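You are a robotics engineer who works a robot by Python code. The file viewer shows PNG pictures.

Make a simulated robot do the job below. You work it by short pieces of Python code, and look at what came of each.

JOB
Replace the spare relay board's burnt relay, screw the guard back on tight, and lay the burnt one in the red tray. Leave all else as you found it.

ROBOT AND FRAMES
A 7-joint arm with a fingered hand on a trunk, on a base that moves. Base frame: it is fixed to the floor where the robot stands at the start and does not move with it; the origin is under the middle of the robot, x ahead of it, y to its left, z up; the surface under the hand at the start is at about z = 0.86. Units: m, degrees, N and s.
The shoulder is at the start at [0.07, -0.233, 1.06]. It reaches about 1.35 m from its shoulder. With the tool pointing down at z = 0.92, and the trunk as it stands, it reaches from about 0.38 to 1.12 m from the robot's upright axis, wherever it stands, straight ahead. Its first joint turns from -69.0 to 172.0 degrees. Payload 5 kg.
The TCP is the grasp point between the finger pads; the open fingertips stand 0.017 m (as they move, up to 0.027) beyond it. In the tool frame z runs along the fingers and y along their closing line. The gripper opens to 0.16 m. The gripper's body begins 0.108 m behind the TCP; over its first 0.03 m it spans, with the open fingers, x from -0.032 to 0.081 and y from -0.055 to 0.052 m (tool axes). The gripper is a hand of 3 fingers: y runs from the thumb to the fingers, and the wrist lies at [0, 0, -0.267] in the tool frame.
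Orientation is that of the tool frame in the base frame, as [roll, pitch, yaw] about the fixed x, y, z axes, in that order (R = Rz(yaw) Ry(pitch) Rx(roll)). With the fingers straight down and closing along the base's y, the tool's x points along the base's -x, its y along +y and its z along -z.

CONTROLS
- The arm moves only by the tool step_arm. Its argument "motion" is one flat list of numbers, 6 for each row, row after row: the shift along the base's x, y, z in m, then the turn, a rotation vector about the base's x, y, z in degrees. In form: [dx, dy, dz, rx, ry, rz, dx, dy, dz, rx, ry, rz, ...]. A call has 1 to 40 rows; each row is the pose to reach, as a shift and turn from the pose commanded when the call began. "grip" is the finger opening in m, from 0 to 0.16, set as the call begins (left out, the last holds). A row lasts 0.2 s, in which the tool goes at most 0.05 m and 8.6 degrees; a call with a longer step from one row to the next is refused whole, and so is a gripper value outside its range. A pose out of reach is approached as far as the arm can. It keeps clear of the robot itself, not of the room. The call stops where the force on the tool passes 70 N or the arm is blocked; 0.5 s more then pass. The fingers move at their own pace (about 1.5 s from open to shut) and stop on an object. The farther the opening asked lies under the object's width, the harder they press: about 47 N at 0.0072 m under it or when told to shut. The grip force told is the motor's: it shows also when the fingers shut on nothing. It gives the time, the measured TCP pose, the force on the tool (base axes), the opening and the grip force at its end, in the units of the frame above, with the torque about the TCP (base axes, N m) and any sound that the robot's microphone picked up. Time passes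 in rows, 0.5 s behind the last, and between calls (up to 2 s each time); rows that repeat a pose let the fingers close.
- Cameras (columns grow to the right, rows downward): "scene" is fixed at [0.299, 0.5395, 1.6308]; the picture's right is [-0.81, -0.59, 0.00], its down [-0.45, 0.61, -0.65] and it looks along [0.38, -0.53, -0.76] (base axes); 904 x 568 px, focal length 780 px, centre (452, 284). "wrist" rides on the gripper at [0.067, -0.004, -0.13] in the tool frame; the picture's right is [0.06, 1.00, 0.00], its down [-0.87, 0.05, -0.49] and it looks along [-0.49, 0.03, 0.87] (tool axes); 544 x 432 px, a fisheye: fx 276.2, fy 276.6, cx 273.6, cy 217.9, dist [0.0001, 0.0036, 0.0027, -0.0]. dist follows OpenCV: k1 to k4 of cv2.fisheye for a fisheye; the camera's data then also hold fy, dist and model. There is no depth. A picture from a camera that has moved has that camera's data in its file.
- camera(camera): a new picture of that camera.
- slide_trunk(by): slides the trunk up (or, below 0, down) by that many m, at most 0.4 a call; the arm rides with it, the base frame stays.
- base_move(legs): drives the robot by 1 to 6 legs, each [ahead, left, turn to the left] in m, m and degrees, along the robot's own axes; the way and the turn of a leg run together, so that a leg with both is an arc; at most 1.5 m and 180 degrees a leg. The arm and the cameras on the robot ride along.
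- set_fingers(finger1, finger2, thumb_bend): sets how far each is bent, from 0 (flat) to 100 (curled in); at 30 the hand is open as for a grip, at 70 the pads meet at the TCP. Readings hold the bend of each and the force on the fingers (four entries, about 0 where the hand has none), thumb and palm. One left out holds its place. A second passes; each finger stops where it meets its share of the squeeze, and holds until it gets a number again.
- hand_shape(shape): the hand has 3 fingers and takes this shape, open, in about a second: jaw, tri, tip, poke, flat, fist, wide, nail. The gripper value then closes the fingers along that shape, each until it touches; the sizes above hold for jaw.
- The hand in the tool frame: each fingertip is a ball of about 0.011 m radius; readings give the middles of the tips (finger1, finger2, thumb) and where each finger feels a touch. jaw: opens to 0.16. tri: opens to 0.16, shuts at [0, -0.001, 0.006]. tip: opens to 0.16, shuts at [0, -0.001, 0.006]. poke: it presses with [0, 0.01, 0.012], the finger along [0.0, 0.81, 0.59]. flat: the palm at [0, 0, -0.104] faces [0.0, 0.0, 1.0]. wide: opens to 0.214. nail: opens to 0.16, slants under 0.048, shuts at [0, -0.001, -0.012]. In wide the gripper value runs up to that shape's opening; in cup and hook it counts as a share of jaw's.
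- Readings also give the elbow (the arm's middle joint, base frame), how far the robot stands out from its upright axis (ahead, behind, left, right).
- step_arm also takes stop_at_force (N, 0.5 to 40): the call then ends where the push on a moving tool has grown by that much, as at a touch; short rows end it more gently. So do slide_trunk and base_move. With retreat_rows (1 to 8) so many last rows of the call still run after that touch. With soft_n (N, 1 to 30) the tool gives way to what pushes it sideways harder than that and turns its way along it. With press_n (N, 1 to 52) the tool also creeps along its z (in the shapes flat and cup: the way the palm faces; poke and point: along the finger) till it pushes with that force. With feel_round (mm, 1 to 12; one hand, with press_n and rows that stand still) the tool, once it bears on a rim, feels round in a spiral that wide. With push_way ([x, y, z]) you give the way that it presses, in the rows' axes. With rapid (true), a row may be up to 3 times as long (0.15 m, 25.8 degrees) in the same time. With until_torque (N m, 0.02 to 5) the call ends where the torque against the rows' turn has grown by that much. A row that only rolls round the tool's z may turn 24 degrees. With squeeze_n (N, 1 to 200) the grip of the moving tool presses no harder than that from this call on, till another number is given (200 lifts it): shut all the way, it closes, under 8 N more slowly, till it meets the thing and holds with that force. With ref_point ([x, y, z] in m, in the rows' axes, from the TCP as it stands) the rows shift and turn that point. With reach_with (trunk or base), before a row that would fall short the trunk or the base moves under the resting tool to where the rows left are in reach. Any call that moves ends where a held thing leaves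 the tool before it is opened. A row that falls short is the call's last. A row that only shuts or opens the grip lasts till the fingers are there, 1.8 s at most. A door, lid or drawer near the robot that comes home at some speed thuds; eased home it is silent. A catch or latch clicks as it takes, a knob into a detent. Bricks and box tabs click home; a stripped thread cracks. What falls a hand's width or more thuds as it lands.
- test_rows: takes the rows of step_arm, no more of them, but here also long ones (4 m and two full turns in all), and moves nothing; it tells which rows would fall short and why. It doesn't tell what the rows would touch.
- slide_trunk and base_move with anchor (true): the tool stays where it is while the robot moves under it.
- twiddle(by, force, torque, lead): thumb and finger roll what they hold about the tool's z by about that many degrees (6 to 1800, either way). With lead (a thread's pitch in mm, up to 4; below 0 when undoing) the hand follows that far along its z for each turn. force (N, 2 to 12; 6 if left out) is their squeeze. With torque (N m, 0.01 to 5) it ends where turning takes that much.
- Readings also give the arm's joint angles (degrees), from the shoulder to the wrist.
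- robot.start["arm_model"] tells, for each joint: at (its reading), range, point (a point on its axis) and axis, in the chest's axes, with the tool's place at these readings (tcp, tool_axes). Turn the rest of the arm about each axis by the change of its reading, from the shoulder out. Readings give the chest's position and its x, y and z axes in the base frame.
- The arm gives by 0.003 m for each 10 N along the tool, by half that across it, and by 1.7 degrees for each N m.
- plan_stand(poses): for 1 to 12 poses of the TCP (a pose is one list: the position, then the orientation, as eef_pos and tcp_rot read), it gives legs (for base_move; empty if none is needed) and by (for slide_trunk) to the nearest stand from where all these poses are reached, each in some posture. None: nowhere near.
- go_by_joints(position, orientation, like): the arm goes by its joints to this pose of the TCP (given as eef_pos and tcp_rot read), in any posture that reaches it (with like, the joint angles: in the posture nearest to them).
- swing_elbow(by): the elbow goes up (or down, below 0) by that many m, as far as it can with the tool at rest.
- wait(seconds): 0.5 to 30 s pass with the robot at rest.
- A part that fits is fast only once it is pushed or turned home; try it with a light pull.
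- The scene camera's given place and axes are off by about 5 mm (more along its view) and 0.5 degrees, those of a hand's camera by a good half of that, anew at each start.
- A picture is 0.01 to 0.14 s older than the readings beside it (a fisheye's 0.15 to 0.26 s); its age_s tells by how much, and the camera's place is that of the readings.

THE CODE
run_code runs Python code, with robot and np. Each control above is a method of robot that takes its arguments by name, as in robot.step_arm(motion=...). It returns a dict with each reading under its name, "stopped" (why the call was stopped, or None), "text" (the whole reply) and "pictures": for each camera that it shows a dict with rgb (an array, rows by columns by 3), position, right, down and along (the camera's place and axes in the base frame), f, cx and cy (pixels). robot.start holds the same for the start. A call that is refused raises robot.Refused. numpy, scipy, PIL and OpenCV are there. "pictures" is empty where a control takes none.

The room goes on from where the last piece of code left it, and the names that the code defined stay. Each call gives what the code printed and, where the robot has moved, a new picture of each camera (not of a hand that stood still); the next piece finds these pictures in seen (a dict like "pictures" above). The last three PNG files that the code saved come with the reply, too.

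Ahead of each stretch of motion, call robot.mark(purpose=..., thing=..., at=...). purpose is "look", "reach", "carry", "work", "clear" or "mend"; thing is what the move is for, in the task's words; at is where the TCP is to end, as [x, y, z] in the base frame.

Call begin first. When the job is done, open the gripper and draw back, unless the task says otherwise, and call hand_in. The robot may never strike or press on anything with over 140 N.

Request:
begin()

```text
The code runs in /workdir/runs/start0.
clock: 0.0
eef_pos: [0.6548, -0.2272, 1.043]
tcp_rot: [180.0, -0.1, 179.9]
force: [-0.5, -0.1, -0.2]
wrist_torque: [0.01, -0.03, 0.03]
gripper_width: 0.1598
finger_force: 0.1
shape: jaw
bend: [30.0, 30.0, 30.0]
finger forces: [0.0, 0.0, 0.1, 0.0, 0.1, 0.0]
fingertips: [[0.0156, 0.0909, 0.0075], [-0.0144, 0.0896, 0.0072], [-0.0006, -0.0916, 0.0046]]
joint angles: [140.7, 39.0, -116.8, 112.1, -83.7, 37.6, 65.9]
elbow: [0.3749, -0.5615, 1.4035]
trunk travel left (down, up): [-0.45, 0.49]
robot x, y, heading: [0.0018, -0.0042, -0.2]
stands out: [0.72, 0.28, 0.28, 0.66]
chest position: [0.0038, -0.0048, 1.0588]
chest axes: [[1.0, 0.0, -0.0037], [0.0, 1.0, 0.0039], [0.0037, -0.0039, 1.0]]
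at 0 s; pictures: scene, wrist
```

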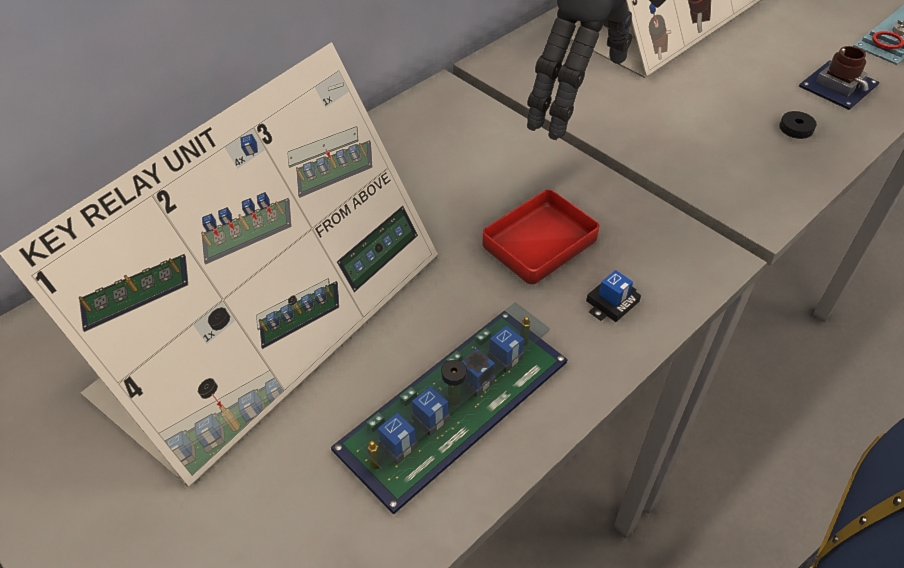

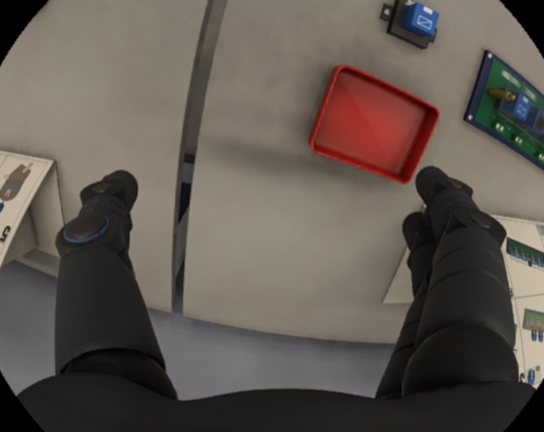

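```python
import numpy as np, cv2
from PIL import Image
print(robot.start.keys())
print(robot.start['arm_model'])
for k,p in robot.start['pictures'].items():
    print(k,{a:b for a,b in p.items() if a!='rgb'})
def crop(p,x0,y0,x1,y1,s,name):
    im=p['rgb'] if isinstance(p,dict) else p
    c=cv2.resize(np.ascontiguousarray(im[y0:y1,x0:x1]),None,fx=s,fy=s,interpolation=cv2.INTER_CUBIC)
    Image.fromarray(c).save(name)
S0=robot.start['pictures']['scene']; W0=robot.start['pictures']['wrist']
crop(S0,320,250,660,520,4,'a.png')
crop(S0,0,30,450,490,3,'b.png')
crop(W0,360,0,544,190,6,'c.png')
```

```text
dict_keys(['stopped', 'text', 'clock', 'eef_pos', 'tcp_rot', 'force', 'wrist_torque', 'gripper_width', 'finger_force', 'shape', 'bend', 'finger forces', 'fingertips', 'joint angles', 'elbow', 'trunk travel left (down, up)', 'robot x, y, heading', 'stands out', 'chest position', 'chest axes', 'pictures', 'arm_model'])
{'at': [140.66, 39.01, -116.76, 112.15, -83.71, 37.58, 65.94], 'range': [[-66.0, 170.0], [-23.0, 147.0], [-147.0, 147.0], [2.0, 144.0], [-84.0, 84.0], [-115.0, 115.0], [-172.0, 172.0]], 'point': [[0.0661, -0.1411, 0.0013], [0.0661, -0.2291, 0.0017], [0.1487, -0.3347, 0.1037], [0.368, -0.5551, 0.3472], [0.5932, -0.194, 0.3323], [0.6462, -0.2179, 0.2581], [0.6465, -0.2183, 0.2031]], 'axis': [[0.0, -1.0, 0.0039], [0.7757, -0.0025, -0.631], [0.4904, -0.6271, 0.6053], [-0.5139, 0.3529, 0.7819], [0.7196, -0.319, 0.6168], [0.4079, 0.913, -0.0038], [0.0065, -0.007, -1.0]], 'slides': [False, False, False, False, False, False, False], 'tcp': [0.6479, -0.2198, -0.0086], 'tool_axes': [[-1.0, 0.0002, -0.0065], [0.0003, 1.0, -0.007], [0.0065, -0.007, -1.0]]}
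scene {'position': array([0.299 , 0.5395, 1.6308]), 'right': array([-0.8086, -0.5884,  0.    ]), 'down': array([-0.4458,  0.6126, -0.6526]), 'along': array([ 0.384 , -0.5277, -0.7577]), 'f': 780.3, 'cx': 452.0, 'cy': 284.0, 'age_s': 0.063}
wrist {'position': array([ 0.589, -0.233,  1.174]), 'right': array([-0.0621,  0.9981,  0.0014]), 'down': array([0.8699, 0.0534, 0.4903]), 'along': array([ 0.4893,  0.0317, -0.8716]), 'f': 276.2, 'cx': 273.6, 'cy': 217.9, 'fy': 276.6, 'dist': array([ 0.0001,  0.0036,  0.0027, -0.    ]), 'model': 'fisheye', 'age_s': 0.23}
at 0 s; pictures: a.png, b.png, c.png
```

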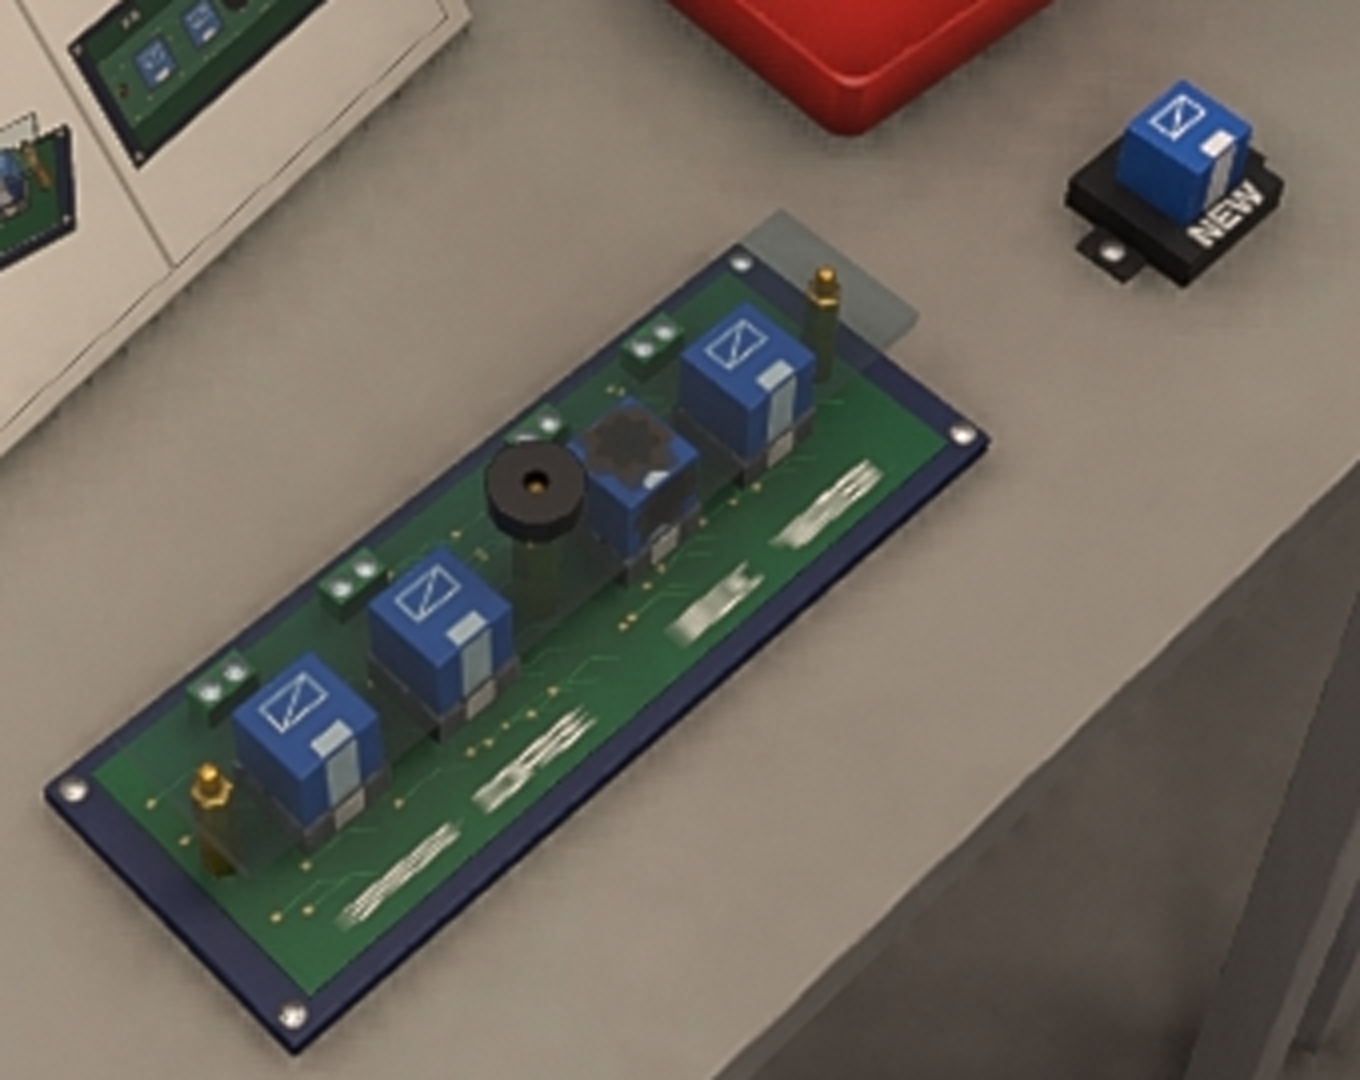

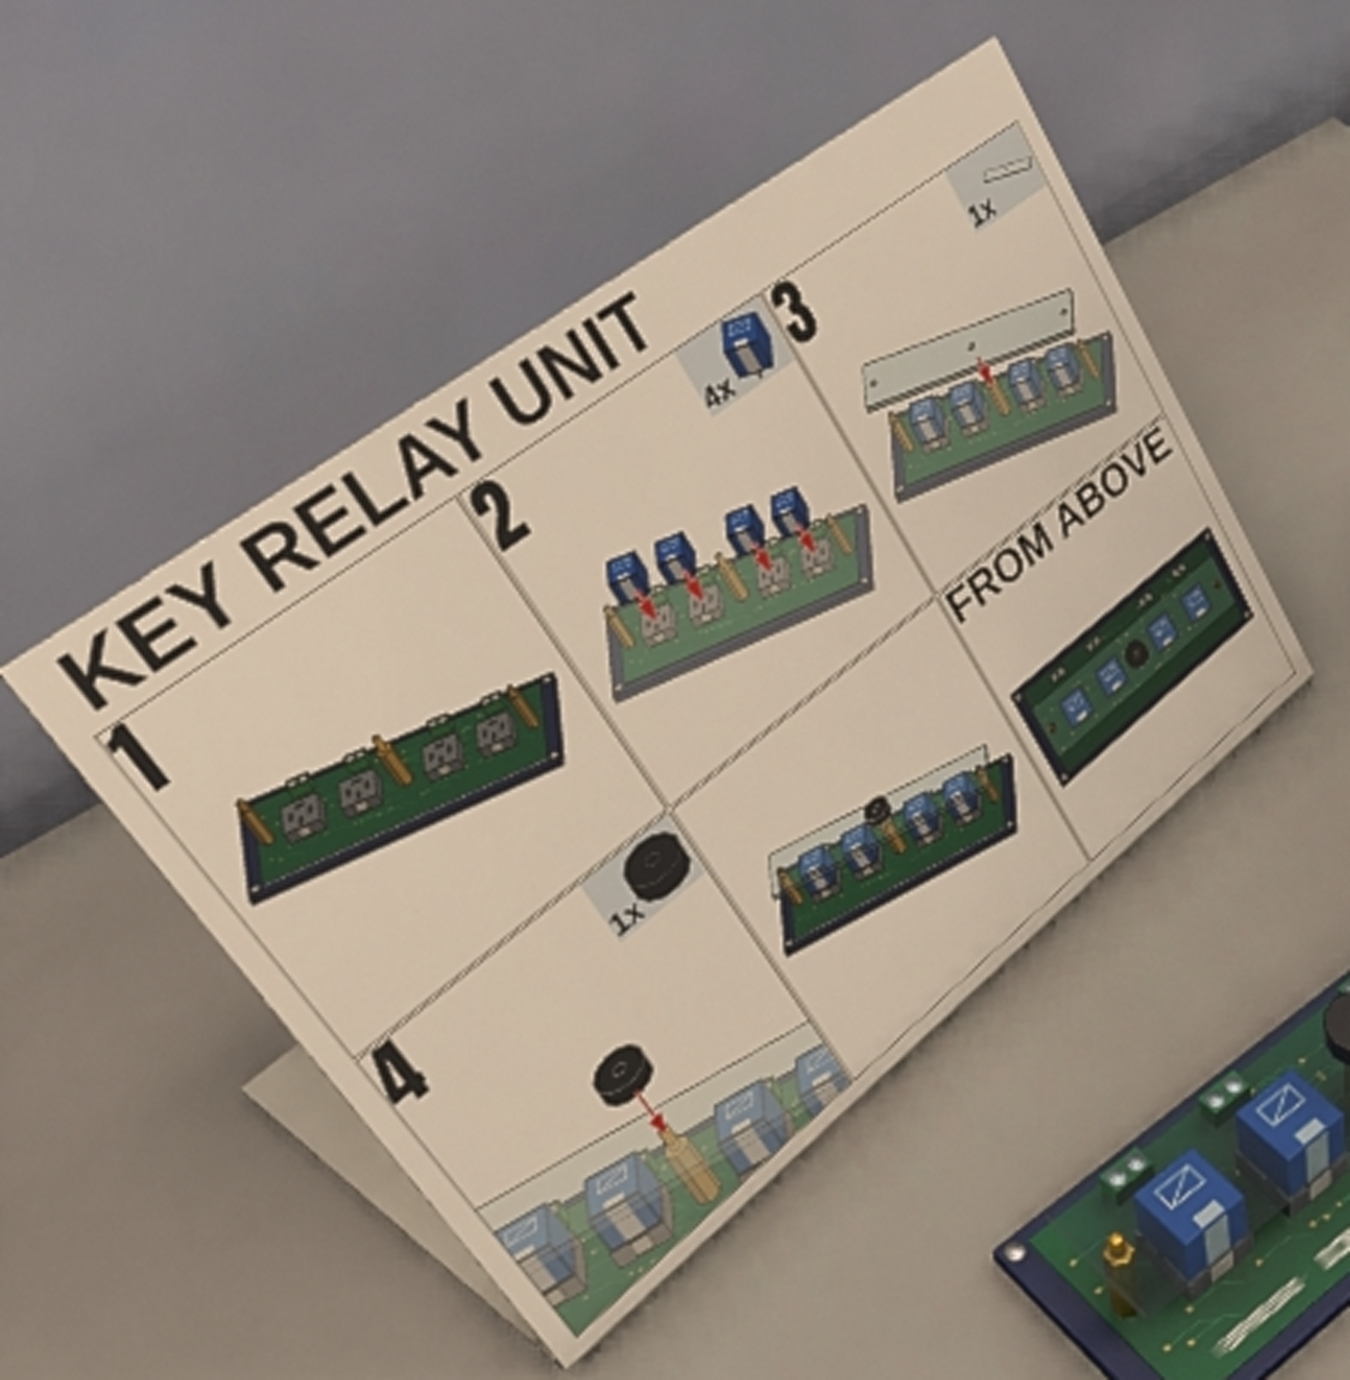

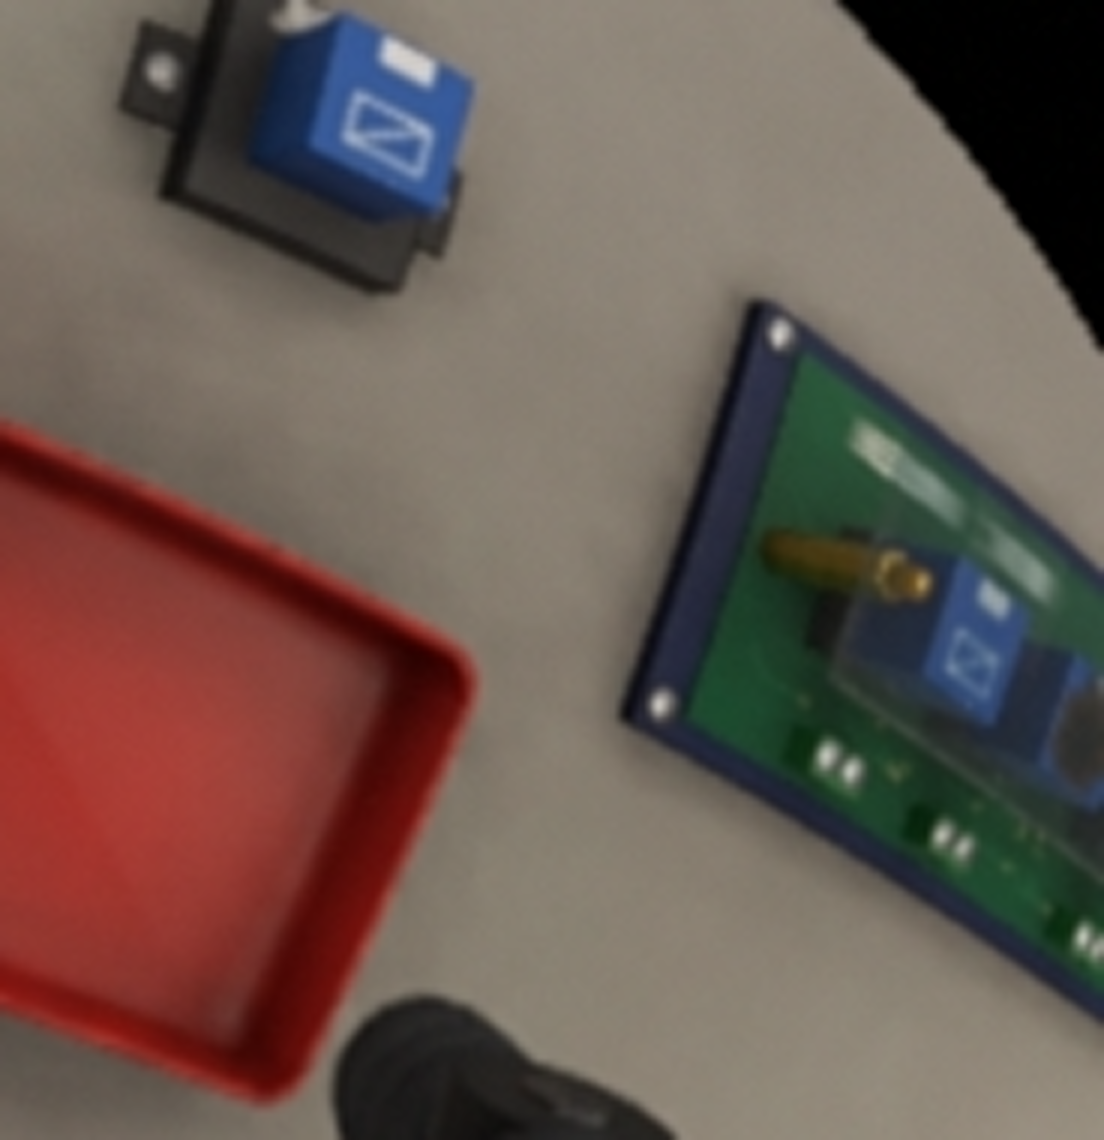

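```python
from scipy.spatial.transform import Rotation as Rot
np.set_printoptions(precision=4,suppress=True,linewidth=150)
def ray(p,u,v):
    if p.get('model')=='fisheye':
        x=(u-p['cx'])/p['f']; y=(v-p['cy'])/p['fy']; td=np.hypot(x,y); k=p['dist']; t=td
        for _ in range(20):
            t=td/(1+k[0]*t**2+k[1]*t**4+k[2]*t**6+k[3]*t**8)
        s=np.sin(t)/max(td,1e-9); d=np.array([x*s,y*s,np.cos(t)])
    else:
        d=np.array([(u-p['cx'])/p['f'],(v-p['cy'])/p['f'],1.]); d/=np.linalg.norm(d)
    w=d[0]*np.array(p['right'])+d[1]*np.array(p['down'])+d[2]*np.array(p['along'])
    return np.array(p['position']),w/np.linalg.norm(w)
def proj(p,X):
    d=np.array(X)-np.array(p['position']); x,y,z=d@p['right'],d@p['down'],d@p['along']
    if p.get('model')=='fisheye':
        r=np.hypot(x,y); t=np.arctan2(r,z); k=p['dist']; td=t*(1+k[0]*t**2+k[1]*t**4+k[2]*t**6+k[3]*t**8)
        return np.array([p['cx']+p['f']*td*x/max(r,1e-9),p['cy']+p['fy']*td*y/max(r,1e-9)])
    return np.array([p['cx']+p['f']*x/z,p['cy']+p['f']*y/z])
def onz(p,u,v,z):
    o,d=ray(p,u,v); return o+d*(z-o[2])/d[2]
def tri(*obs):
    A=np.zeros((3,3)); b=np.zeros(3); rs=[]
    for p,u,v in obs:
        o,d=ray(p,u,v); M=np.eye(3)-np.outer(d,d); A+=M; b+=M@o; rs.append((o,M))
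    X=np.linalg.solve(A,b); return X,[round(np.linalg.norm(M@(X-o))*1000,1) for o,M in rs]
def un(x0,y0,s): return lambda u,v:(x0+(u+.5)/s-.5,y0+(v+.5)/s-.5)
a=un(320,250,4); c=un(360,0,6)
pairs={'screw far R':(a(741,263),c(661,704)),'screw near R':(a(963,434),c(780,334)),'pinR top':(a(826,274),c(920,582)),
'relay4 logo':(a(736,343),c(973,665)),'new logo':(a(1177,116),c(388,134)),'new mark':(a(1219,143),c(409,62)),'term4a':(a(663,332),c(826,760))}
for k,(s,w) in pairs.items(): print(k,tri((S0,*s),(W0,*w)))
for k,uv in {'sFL':(73,791),'sNL':(292,1016),'sFR':(741,263),'sNR':(963,434)}.items(): print(k,onz(S0,*a(*uv),0.867))
for k,uv in {'pinL':(209,773),'nut':(536,483),'pinR':(826,274)}.items(): print(k,onz(S0,*a(*uv),0.915))
for uv in [(550,190),(599,224),(532,277),(483,234)]: print('tray',onz(S0,*uv,0.885))
for uv in [(190,485),(437,257),(765,262),(450,565),(453,70)]: print('tab',onz(S0,*uv,0.86))
```

```text
screw far R (array([0.5975, 0.0161, 0.8753]), [np.float64(1.5), np.float64(1.5)])
screw near R (array([0.5094, 0.0317, 0.8761]), [np.float64(0.8), np.float64(0.8)])
pinR top (array([0.5566, 0.0382, 0.9233]), [np.float64(1.2), np.float64(1.2)])
relay4 logo (array([0.5671, 0.069 , 0.9153]), [np.float64(1.0), np.float64(1.0)])
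new logo (array([ 0.5089, -0.0885,  0.9079]), [np.float64(0.7), np.float64(0.7)])
new mark (array([ 0.4938, -0.0858,  0.9081]), [np.float64(0.0), np.float64(0.0)])
term4a (array([0.5977, 0.0595, 0.8863]), [np.float64(1.2), np.float64(1.2)])
sFL [0.6482 0.2719 0.867 ]
sNL [0.5587 0.2876 0.867 ]
sFR [0.6023 0.0105 0.867 ]
sNR [0.5127 0.0259 0.867 ]
pinL [0.6014 0.2642 0.915 ]
nut [0.5862 0.1418 0.915 ]
pinR [0.5609 0.0326 0.915 ]
tray [ 0.6682 -0.2023  0.885 ]
tray [ 0.5793 -0.1833  0.885 ]
tray [ 0.6016 -0.0492  0.885 ]
tray [ 0.6953 -0.0755  0.885 ]
tab [0.7491 0.396  0.86  ]
tab [ 0.7341 -0.0242  0.86  ]
tab [ 0.3743 -0.2748  0.86  ]
tab [0.4741 0.3022 0.86  ]
tab [ 0.9719 -0.3881  0.86  ]
at 0 s; pictures: none, as the robot has not moved
```

```python
for k,uv in {'gFR':(780,210),'gNR':(917,315),'gNL':(243,872),'gFL':(103,745)}.items(): print(k,onz(S0,*a(*uv),0.917))
for k,uv in {'pinL':(209,773),'nut':(536,483),'pinR':(826,274)}.items(): print(k,onz(S0,*a(*uv),0.924))
def Rof(rpy): return Rot.from_euler('xyz',rpy,degrees=True)
def Rdown(psi):  # psi: turn about z from the start orientation
    return Rot.from_euler('z',psi,degrees=True)*Rof([180,0,180])
cmd={'p':np.array(robot.start['eef_pos']),'R':Rof(robot.start['tcp_rot'])}
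def rows_path(wps,R1=None,step=0.035,dang=7.5,nmin=2,ease=True):
    P=np.array([cmd['p']]+[np.array(w,float) for w in wps])
    # round the corners (Chaikin)
    for _ in range(3):
        if len(P)>2:
            Q=[P[0]]
            for i in range(len(P)-1):
                if i>0: Q.append(.75*P[i]+.25*P[i+1])
                if i<len(P)-2: Q.append(.25*P[i]+.75*P[i+1])
            Q.append(P[-1]); P=np.array(Q)
    L=np.r_[0,np.cumsum(np.linalg.norm(np.diff(P,axis=0),axis=1))]
    rv=np.zeros(3) if R1 is None else (R1*cmd['R'].inv()).as_rotvec(degrees=True)
    k=1.25 if ease else 1
    n=int(max(nmin,np.ceil(k*L[-1]/step),np.ceil(k*np.linalg.norm(rv)/dang)))
    t=np.arange(1,n+1)/n
    s=.5*t+.5*(3*t**2-2*t**3) if ease else t
    rows=[np.r_[[np.interp(x*L[-1],L,P[:,j]) for j in range(3)]-cmd['p'],rv*x] for x in s]
    return np.array(rows)
log=[]
def show(r,keys=('stopped','eef_pos','tcp_rot','force','wrist_torque','gripper_width','finger_force','fingertips','finger forces')):
    print(' | '.join(f"{k}: {r.get(k)}" for k in keys))
def go(wps,R1=None,step=0.035,dang=7.5,nmin=2,ease=True,hold=0,quiet=False,**kw):
    rows=rows_path(wps,R1,step,dang,nmin,ease)
    if hold: rows=np.vstack([rows]+[rows[-1]]*hold)
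    r=robot.step_arm(motion=[float(x) for x in rows.ravel()],**kw)
    if r['stopped'] or kw.get('press_n') or kw.get('soft_n'):
        cmd['p']=np.array(r['eef_pos']); cmd['R']=Rof(r['tcp_rot'])
    else:
        cmd['p']=cmd['p']+rows[-1,:3]; cmd['R']=Rot.from_rotvec(rows[-1,3:],degrees=True)*cmd['R']
    log.append(r)
    if not quiet: print(r['text'])
    return r
rows=rows_path([[0.575,0.14,1.0]],Rdown(80))
print(len(rows)); print(robot.test_rows(motion=[float(x) for x in rows.ravel()])['text'])
```

```text
gFR [0.5842 0.0217 0.917 ]
gNR [0.5309 0.0313 0.917 ]
gNL [0.5758 0.2814 0.917 ]
gFL [0.628  0.2748 0.917 ]
pinL [0.5976 0.2676 0.924 ]
nut [0.5826 0.1468 0.924 ]
pinR [0.5576 0.039  0.924 ]
14
every row is in reach
fingertips at the last pose, as now bent (base frame): [[0.484, 0.141, 0.995], [0.489, 0.171, 0.995], [0.665, 0.124, 0.997]]
at 0 s; pictures: scene, wrist
```

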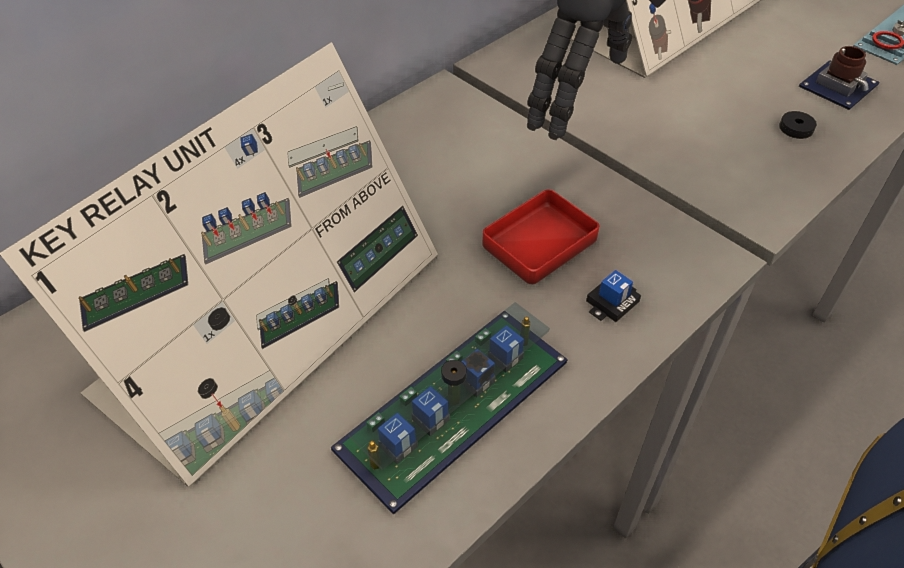

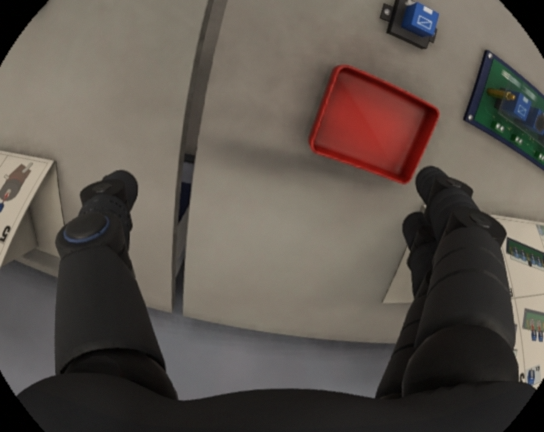

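```python
robot.mark(purpose='reach',thing="guard's thumb nut",at=[0.578,0.152,0.934])
r=robot.hand_shape(shape='tip'); show(r)
r=go([[0.576,0.135,1.0]],Rdown(80),grip=0.055)
W1=r['pictures']['wrist']; S1=r['pictures']['scene']
print({a_:b for a_,b in W1.items() if a_!='rgb'})
```

```text
stopped: None | eef_pos: [0.6546, -0.2276, 1.0432] | tcp_rot: [179.9, -0.1, 179.9] | force: [-0.4, 0.2, 1.1] | wrist_torque: [0.01, 0.01, -0.03] | gripper_width: 0.1598 | finger_force: 0.0 | fingertips: [[0.0156, 0.0909, 0.0075], [-0.0144, 0.0896, 0.0072], [-0.0006, -0.0916, 0.0046]] | finger forces: [0.1, 0.0, 0.1, 0.0, 0.0, 0.1]
clock: 5.0
eef_pos: [0.5754, 0.1372, 1.0028]
tcp_rot: [180.0, 0.1, -100.2]
force: [0.2, -0.1, 0.0]
wrist_torque: [-0.05, 0.01, 0.01]
gripper_width: 0.0548
finger_force: 0.1
shape: tip
bend: [56.0, 56.0, 56.0]
finger forces: [0.0, 0.1, 0.0, 0.0, 0.0, 0.0]
fingertips: [[0.0151, 0.0382, 0.0061], [-0.015, 0.0379, 0.0065], [-0.0007, -0.0394, 0.0053]]
joint angles: [138.4, 8.4, -108.5, 110.6, -61.6, 40.6, 24.9]
elbow: [0.4508, -0.2794, 1.4734]
joints allow a turn about the tool's z of: [150.0, -210.0]
trunk travel left (down, up): [-0.45, 0.49]
robot x, y, heading: [0.0018, -0.0042, -0.2]
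stands out: [0.664, 0.28, 0.28, 0.367]
chest position: [0.0038, -0.0009, 1.0585]
chest axes: [[1.0, 0.0001, -0.0038], [-0.0001, 1.0, 0.0016], [0.0038, -0.0016, 1.0]]
Traceback (most recent call last):
  File "code4", line 5, in <module>
    W1=r['pictures']['wrist']; S1=r['pictures']['scene']
       ~~~~~~~~~~~~~^^^^^^^^^
KeyError: 'wrist'
at 5 s; pictures: scene, wrist
```

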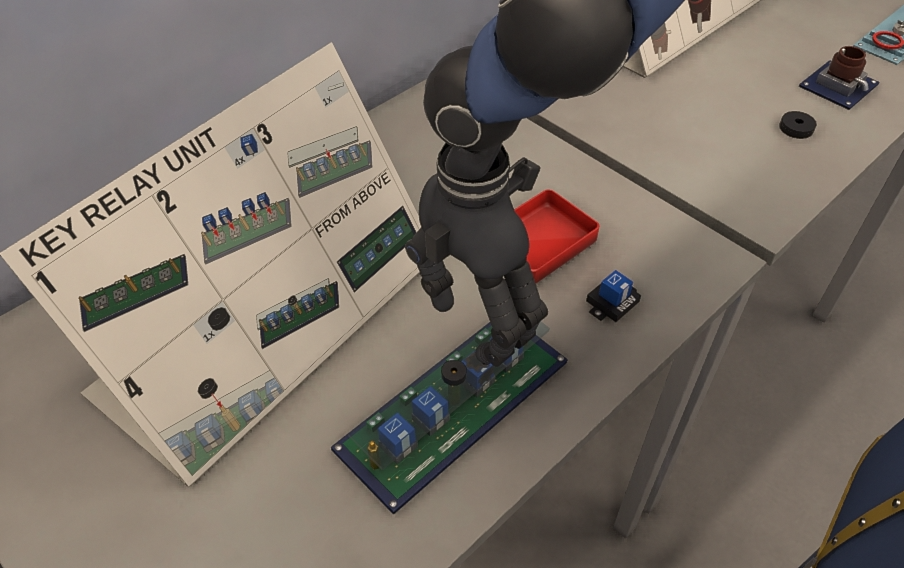

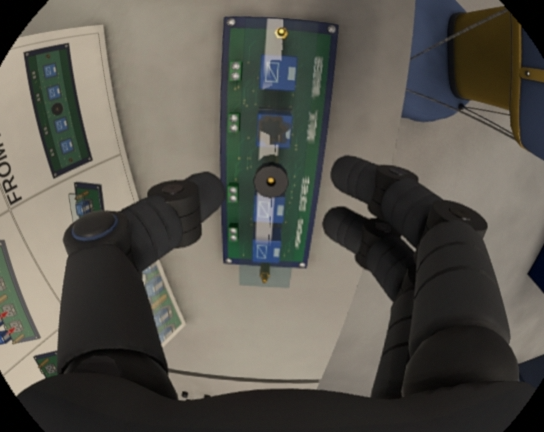

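```python
def cam(name):
    r=robot.camera(camera=name); return r['pictures'][name]
r=robot.camera(camera='wrist'); print(r['text']); W1=r['pictures']['wrist']; S1=cam('scene')
print({a_:b for a_,b in W1.items() if a_!='rgb'})
crop(W1,200,5,360,155,8,'a.png'); crop(W1,200,145,360,295,8,'b.png')
crop(S0,430,290,570,410,9,'c.png')
```

```text
taken
{'position': array([0.5678, 0.0703, 1.1336]), 'right': array([-0.9937,  0.1122, -0.0025]), 'down': array([0.0963, 0.8639, 0.4945]), 'along': array([ 0.0577,  0.4911, -0.8692]), 'f': 276.2, 'cx': 273.6, 'cy': 217.9, 'fy': 276.6, 'dist': array([ 0.0001,  0.0036,  0.0027, -0.    ]), 'model': 'fisheye', 'age_s': 0.236}
at 5 s; pictures: a.png, b.png, c.png
```

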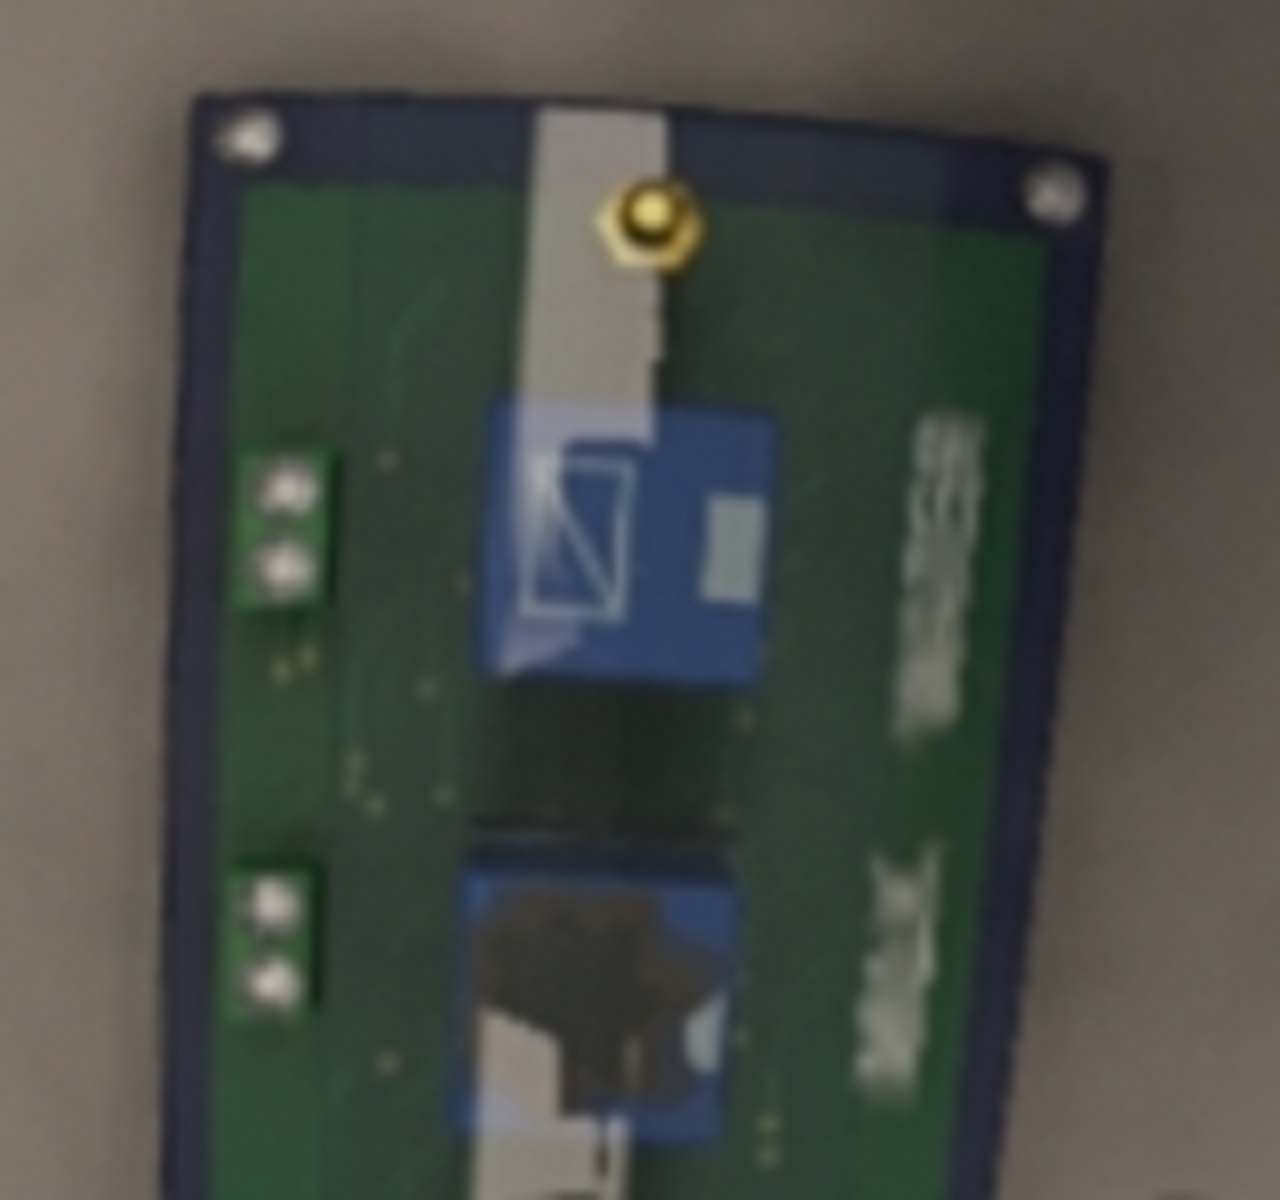

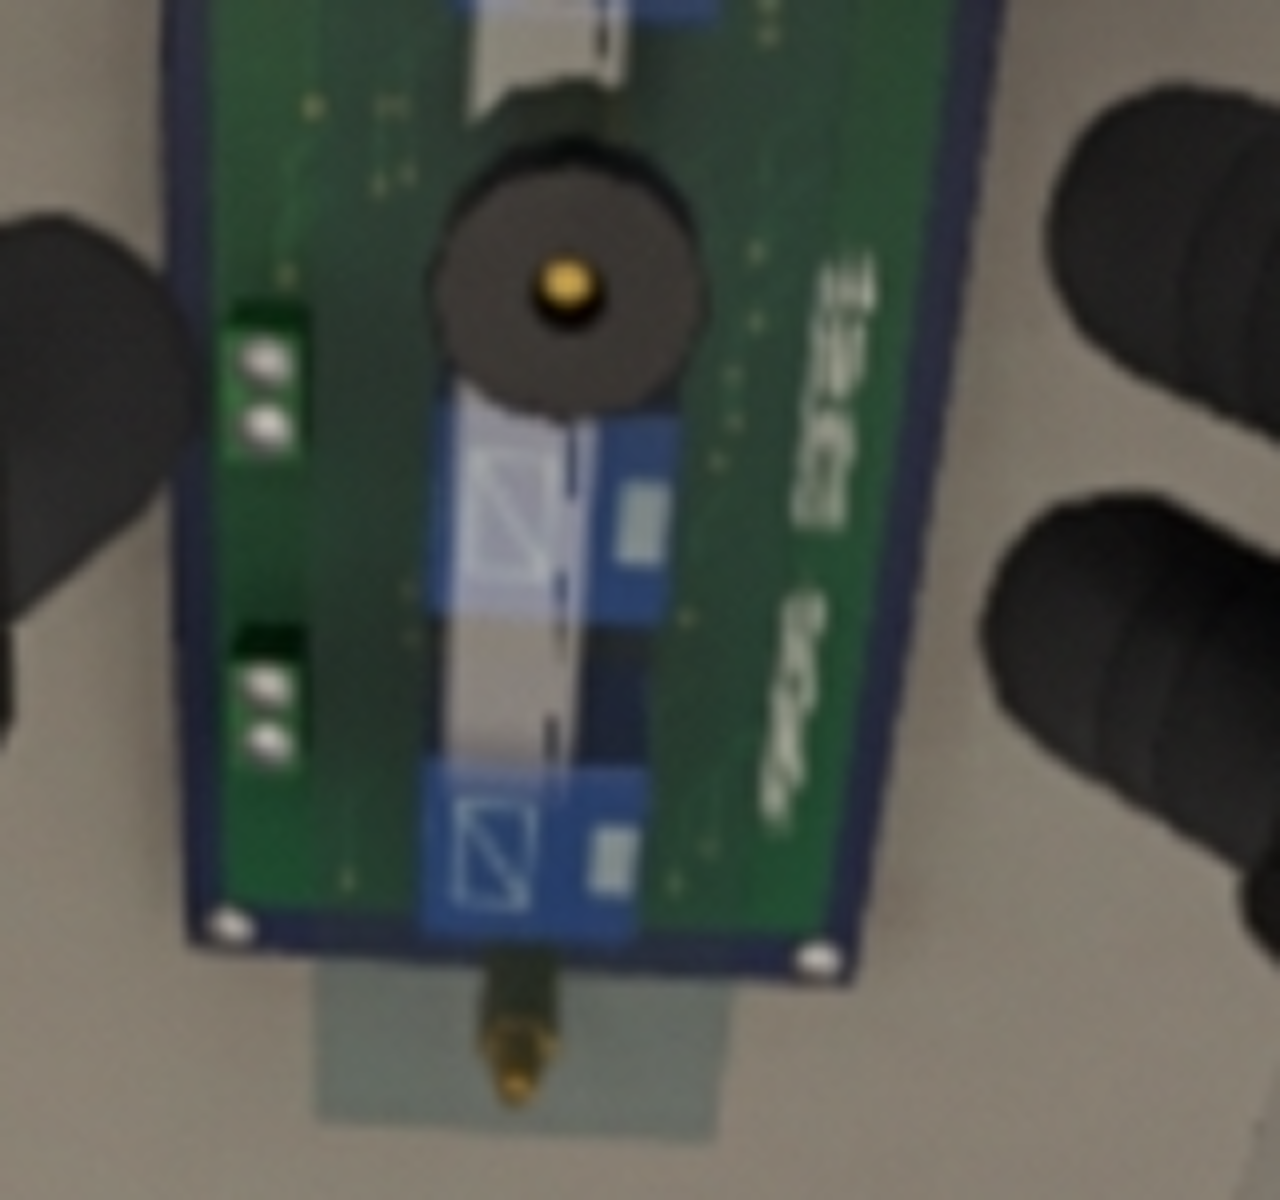

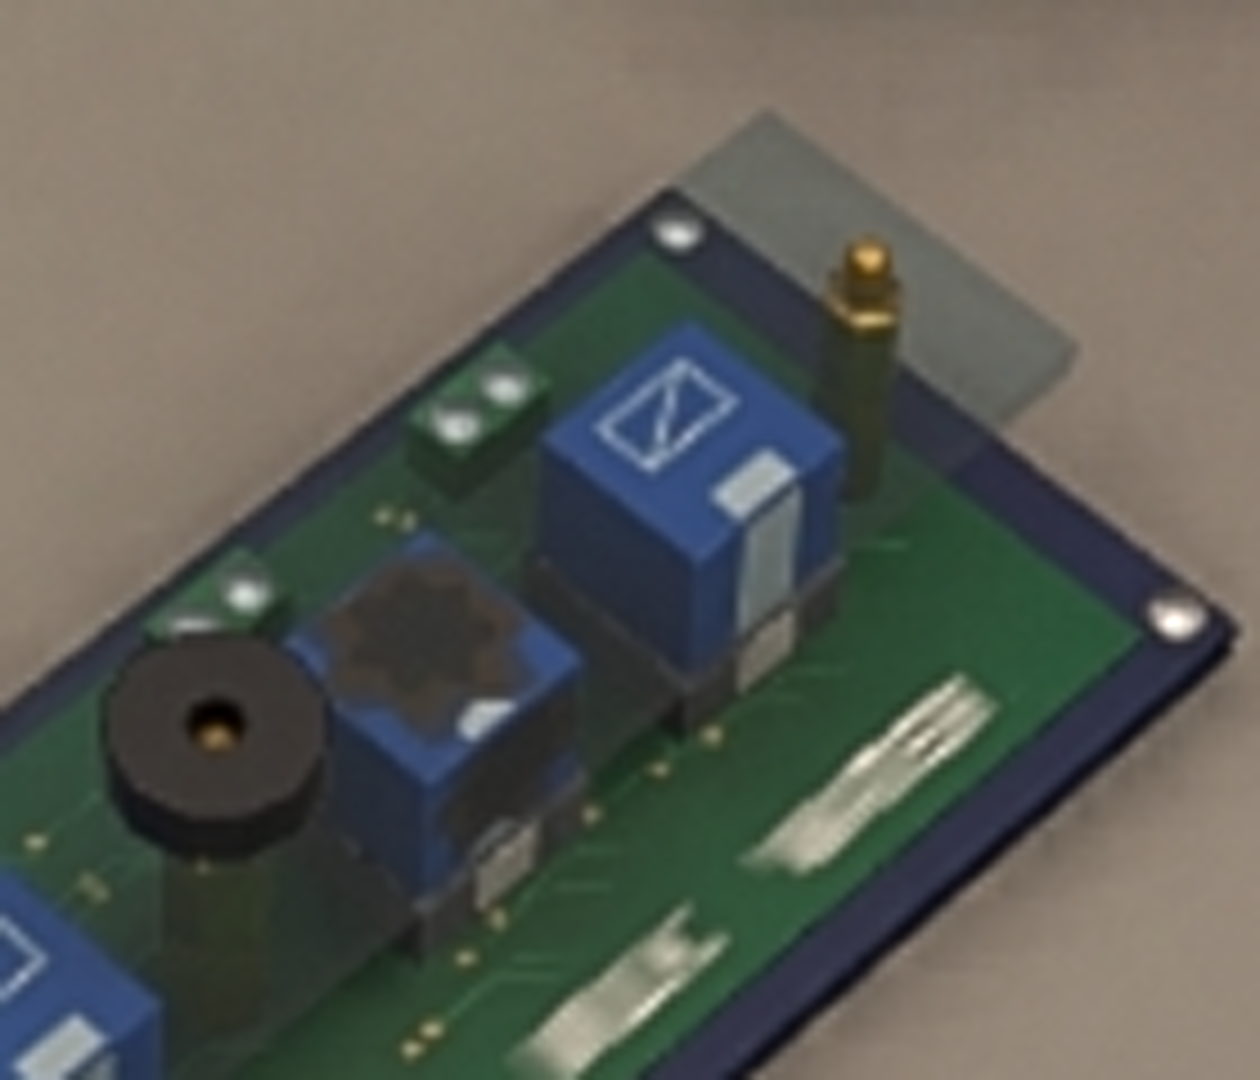

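```python
from scipy.optimize import least_squares
w1a=un(200,5,8); w1b=un(200,145,8); sc=un(430,290,9)
OBS=[] # (pic,name,u,v,sigma)
def ob(p,name,uv,s=0.4): OBS.append((p,name,uv[0],uv[1],s))
for n,uv in {'sFL':a(73,791),'sNL':a(292,1016),'sFR':sc(678,231),'sNR':sc(1175,618),'nut':sc(215,726),'t4a':sc(506,387),'t4b':sc(456,426),'t3a':sc(244,594),
 't2a':a(365,570),'t2b':a(341,589),'t1a':a(234,673),'t1b':a(209,692),'l4':sc(667,415),'m4':sc(754,484),'l2':a(427,593),'m2':a(468,628),'l1':a(293,704),'m1':a(332,740),
 'pinR':sc(869,258),'pinL':a(209,773),'lN':a(1177,116),'mN':a(1219,143),
 'b_FR':sc(425,535),'b_NR':sc(583,662),'b_NL':sc(430,778),'gFR':sc(769,108)}.items(): ob(S0,n,uv)
for n,uv in {'sFR':c(661,704),'sNR':c(780,334),'l4':c(973,665),'m4':c(995,597),'lN':c(388,134),'mN':c(409,62),'t4a':c(826,760),'t4b':c(851,770),'t3a':c(941,835)}.items(): ob(W0,n,uv,0.5)
for n,uv in {'sFR':w1a(250,137),'sNR':w1a(1055,195),'t4a':w1a(289,491),'t4b':w1a(284,567),'t3a':w1a(274,906),'l4':w1a(578,537),'m4':w1a(734,549),'pinR':w1a(651,211),
 'b_FR':w1a(464,873),'b_NR':w1a(739,882),'b_NL':w1a(718,1140),
 'nut':w1b(569,297),'t2a':w1b(267,360),'t2b':w1b(266,425),'t1a':w1b(268,686),'t1b':w1b(269,741),'l2':w1b(510,517),'m2':w1b(643,523),'l1':w1b(494,852),'m1':w1b(614,861),
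 'sFL':w1b(231,925),'sNL':w1b(818,959),'pinL':w1b(516,1088)}.items(): ob(W1,n,uv)
def corr(p,d):
    q=dict(p); B=np.array([p['right'],p['down'],p['along']]).T
    U,_,Vt=np.linalg.svd(B); B=U@Vt
    B2=B@Rot.from_rotvec(d[3:6],degrees=True).as_matrix()
    q['position']=np.array(p['position'])+B@d[:3]/1000; q['right'],q['down'],q['along']=B2.T
    return q
CAL={'s':np.zeros(6),'w':np.zeros(6)}
def C(p): return corr(p,CAL['w'] if p.get('model')=='fisheye' else CAL['s'])
KNOWN={}; EXTRA=[]
def BA(verbose=True):
    names=sorted({o[1] for o in OBS if o[1] not in KNOWN and sum(x[1]==o[1] for x in OBS)>1})
    X0=[tri(*[(C(o[0]),o[2],o[3]) for o in OBS if o[1]==n])[0] for n in names]
    use=[o for o in OBS if o[1] in names or o[1] in KNOWN]
    def res(x):
        P=dict(KNOWN); P.update({n:x[12+3*i:15+3*i]/1000 for i,n in enumerate(names)})
        cache={}; out=[]
        for p,n,u,v,s in use:
            if id(p) not in cache: cache[id(p)]=corr(p,x[6:12] if p.get('model')=='fisheye' else x[:6])
            out+=list((proj(cache[id(p)],P[n])-[u,v])/s)
        for f in EXTRA: out+=list(f(P,x))
        return np.r_[out,x[:3]/[4,4,7],x[3:6]/.4,x[6:9]/2.2,x[9:12]/.25]
    sol=least_squares(res,np.r_[CAL['s'],CAL['w'],np.ravel(X0)*1000],loss='soft_l1',f_scale=1.5)
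    CAL['s'],CAL['w']=sol.x[:6],sol.x[6:12]
    P={n:sol.x[12+3*i:15+3*i]/1000 for i,n in enumerate(names)}
    if verbose:
        print(CAL); rr=res(sol.x)
        for n in names+list(KNOWN): print(n,P.get(n,''),[tuple(np.round(rr[2*i:2*i+2]*o[4],1).tolist()) for i,o in enumerate(use) if o[1]==n])
    return P
P=BA()
def toolpt(r,t): return np.array(r['eef_pos'])+Rof(r['tcp_rot']).apply(t)
def draw_balls(p,r,x0,y0,x1,y1,s,name,rad=0.011):
    im=cv2.resize(np.ascontiguousarray(p['rgb'][y0:y1,x0:x1]),None,fx=s,fy=s,interpolation=cv2.INTER_CUBIC)
    im=(255*(im/255.)**0.7).astype(np.uint8); q=C(p)
    for t in r['fingertips']:
        X=toolpt(r,t); d=X-q['position']; d/=np.linalg.norm(d); e1=np.cross(d,[0,1,0.3]); e1/=np.linalg.norm(e1); e2=np.cross(d,e1)
        for th in np.linspace(0,6.28,40):
            uv=proj(q,X+rad*(np.cos(th)*e1+np.sin(th)*e2)); cv2.circle(im,(int((uv[0]-x0+.5)*s),int((uv[1]-y0+.5)*s)),1,(0,255,0),-1)
    Image.fromarray(im).save(name)
R1r=log[-1]
draw_balls(W1,R1r,150,130,400,270,5,'a.png'); draw_balls(S0,robot.start,500,20,660,160,7,'b.png'); draw_balls(S1,R1r,410,270,560,390,7,'c.png')
```

```text
{'s': array([-1.2929, -0.657 ,  6.1088, -0.1517, -0.019 ,  0.1276]), 'w': array([ 0.9923,  2.9447,  0.9671, -0.1216, -0.0692, -0.0311])}
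b_FR [0.5842 0.1035 0.912 ] [(-0.1, -0.0), (0.1, -0.1)]
b_NL [0.562  0.1338 0.9137] [(0.2, 0.0), (-0.1, 0.1)]
b_NR [0.5572 0.1076 0.9117] [(0.1, 0.0), (-0.1, 0.1)]
l1 [0.5987 0.2357 0.9125] [(-0.0, -0.0), (0.0, -0.0)]
l2 [0.5904 0.1887 0.9135] [(0.0, 0.0), (-0.0, 0.0)]
l4 [0.5692 0.0712 0.9138] [(-0.0, -0.0), (0.0, -0.3), (-0.1, 0.0)]
lN [ 0.511  -0.0862  0.9051] [(0.1, 0.0), (0.0, 0.2)]
m1 [0.5838 0.2383 0.913 ] [(-0.1, -0.1), (0.1, -0.1)]
m2 [0.5754 0.1911 0.9134] [(-0.2, -0.1), (0.2, -0.1)]
m4 [0.5544 0.0739 0.9138] [(-0.0, -0.0), (-0.1, 0.3), (0.1, -0.0)]
mN [ 0.4959 -0.0835  0.9054] [(-0.3, -0.0), (-0.0, -0.5)]
nut [0.5794 0.1544 0.9343] [(0.1, 0.0), (-0.1, 0.0)]
pinL [0.5998 0.2676 0.9215] [(-0.1, -0.1), (0.1, -0.0)]
pinR [0.559  0.0408 0.9221] [(0.0, -0.0), (-0.0, 0.0)]
sFL [0.6464 0.2747 0.8728] [(0.0, 0.0), (-0.1, 0.0)]
sFR [0.6001 0.0181 0.8737] [(0.1, 0.1), (0.0, 0.3), (0.0, -0.0)]
sNL [0.558  0.2904 0.8732] [(0.0, 0.0), (-0.0, 0.0)]
sNR [0.5119 0.0342 0.8742] [(0.1, 0.1), (0.1, 0.1), (-0.0, -0.1)]
t1a [0.6294 0.2258 0.8843] [(0.0, 0.0), (-0.0, 0.0)]
t1b [0.631  0.2344 0.8846] [(0.1, 0.0), (-0.1, 0.0)]
t2a [0.6208 0.1786 0.8843] [(0.0, 0.0), (-0.0, 0.0)]
t2b [0.6225 0.1875 0.8842] [(-0.0, -0.0), (0.0, -0.0)]
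t3a [0.6082 0.1082 0.8847] [(0.1, -0.0), (-0.1, -0.1), (-0.1, 0.1)]
t4a [0.5997 0.0614 0.8852] [(-0.2, 0.1), (0.2, -0.4), (-0.1, -0.1)]
t4b [0.6013 0.07   0.885 ] [(0.2, -0.1), (-0.2, 0.4), (0.1, 0.1)]
at 5 s; pictures: a.png, b.png, c.png
```

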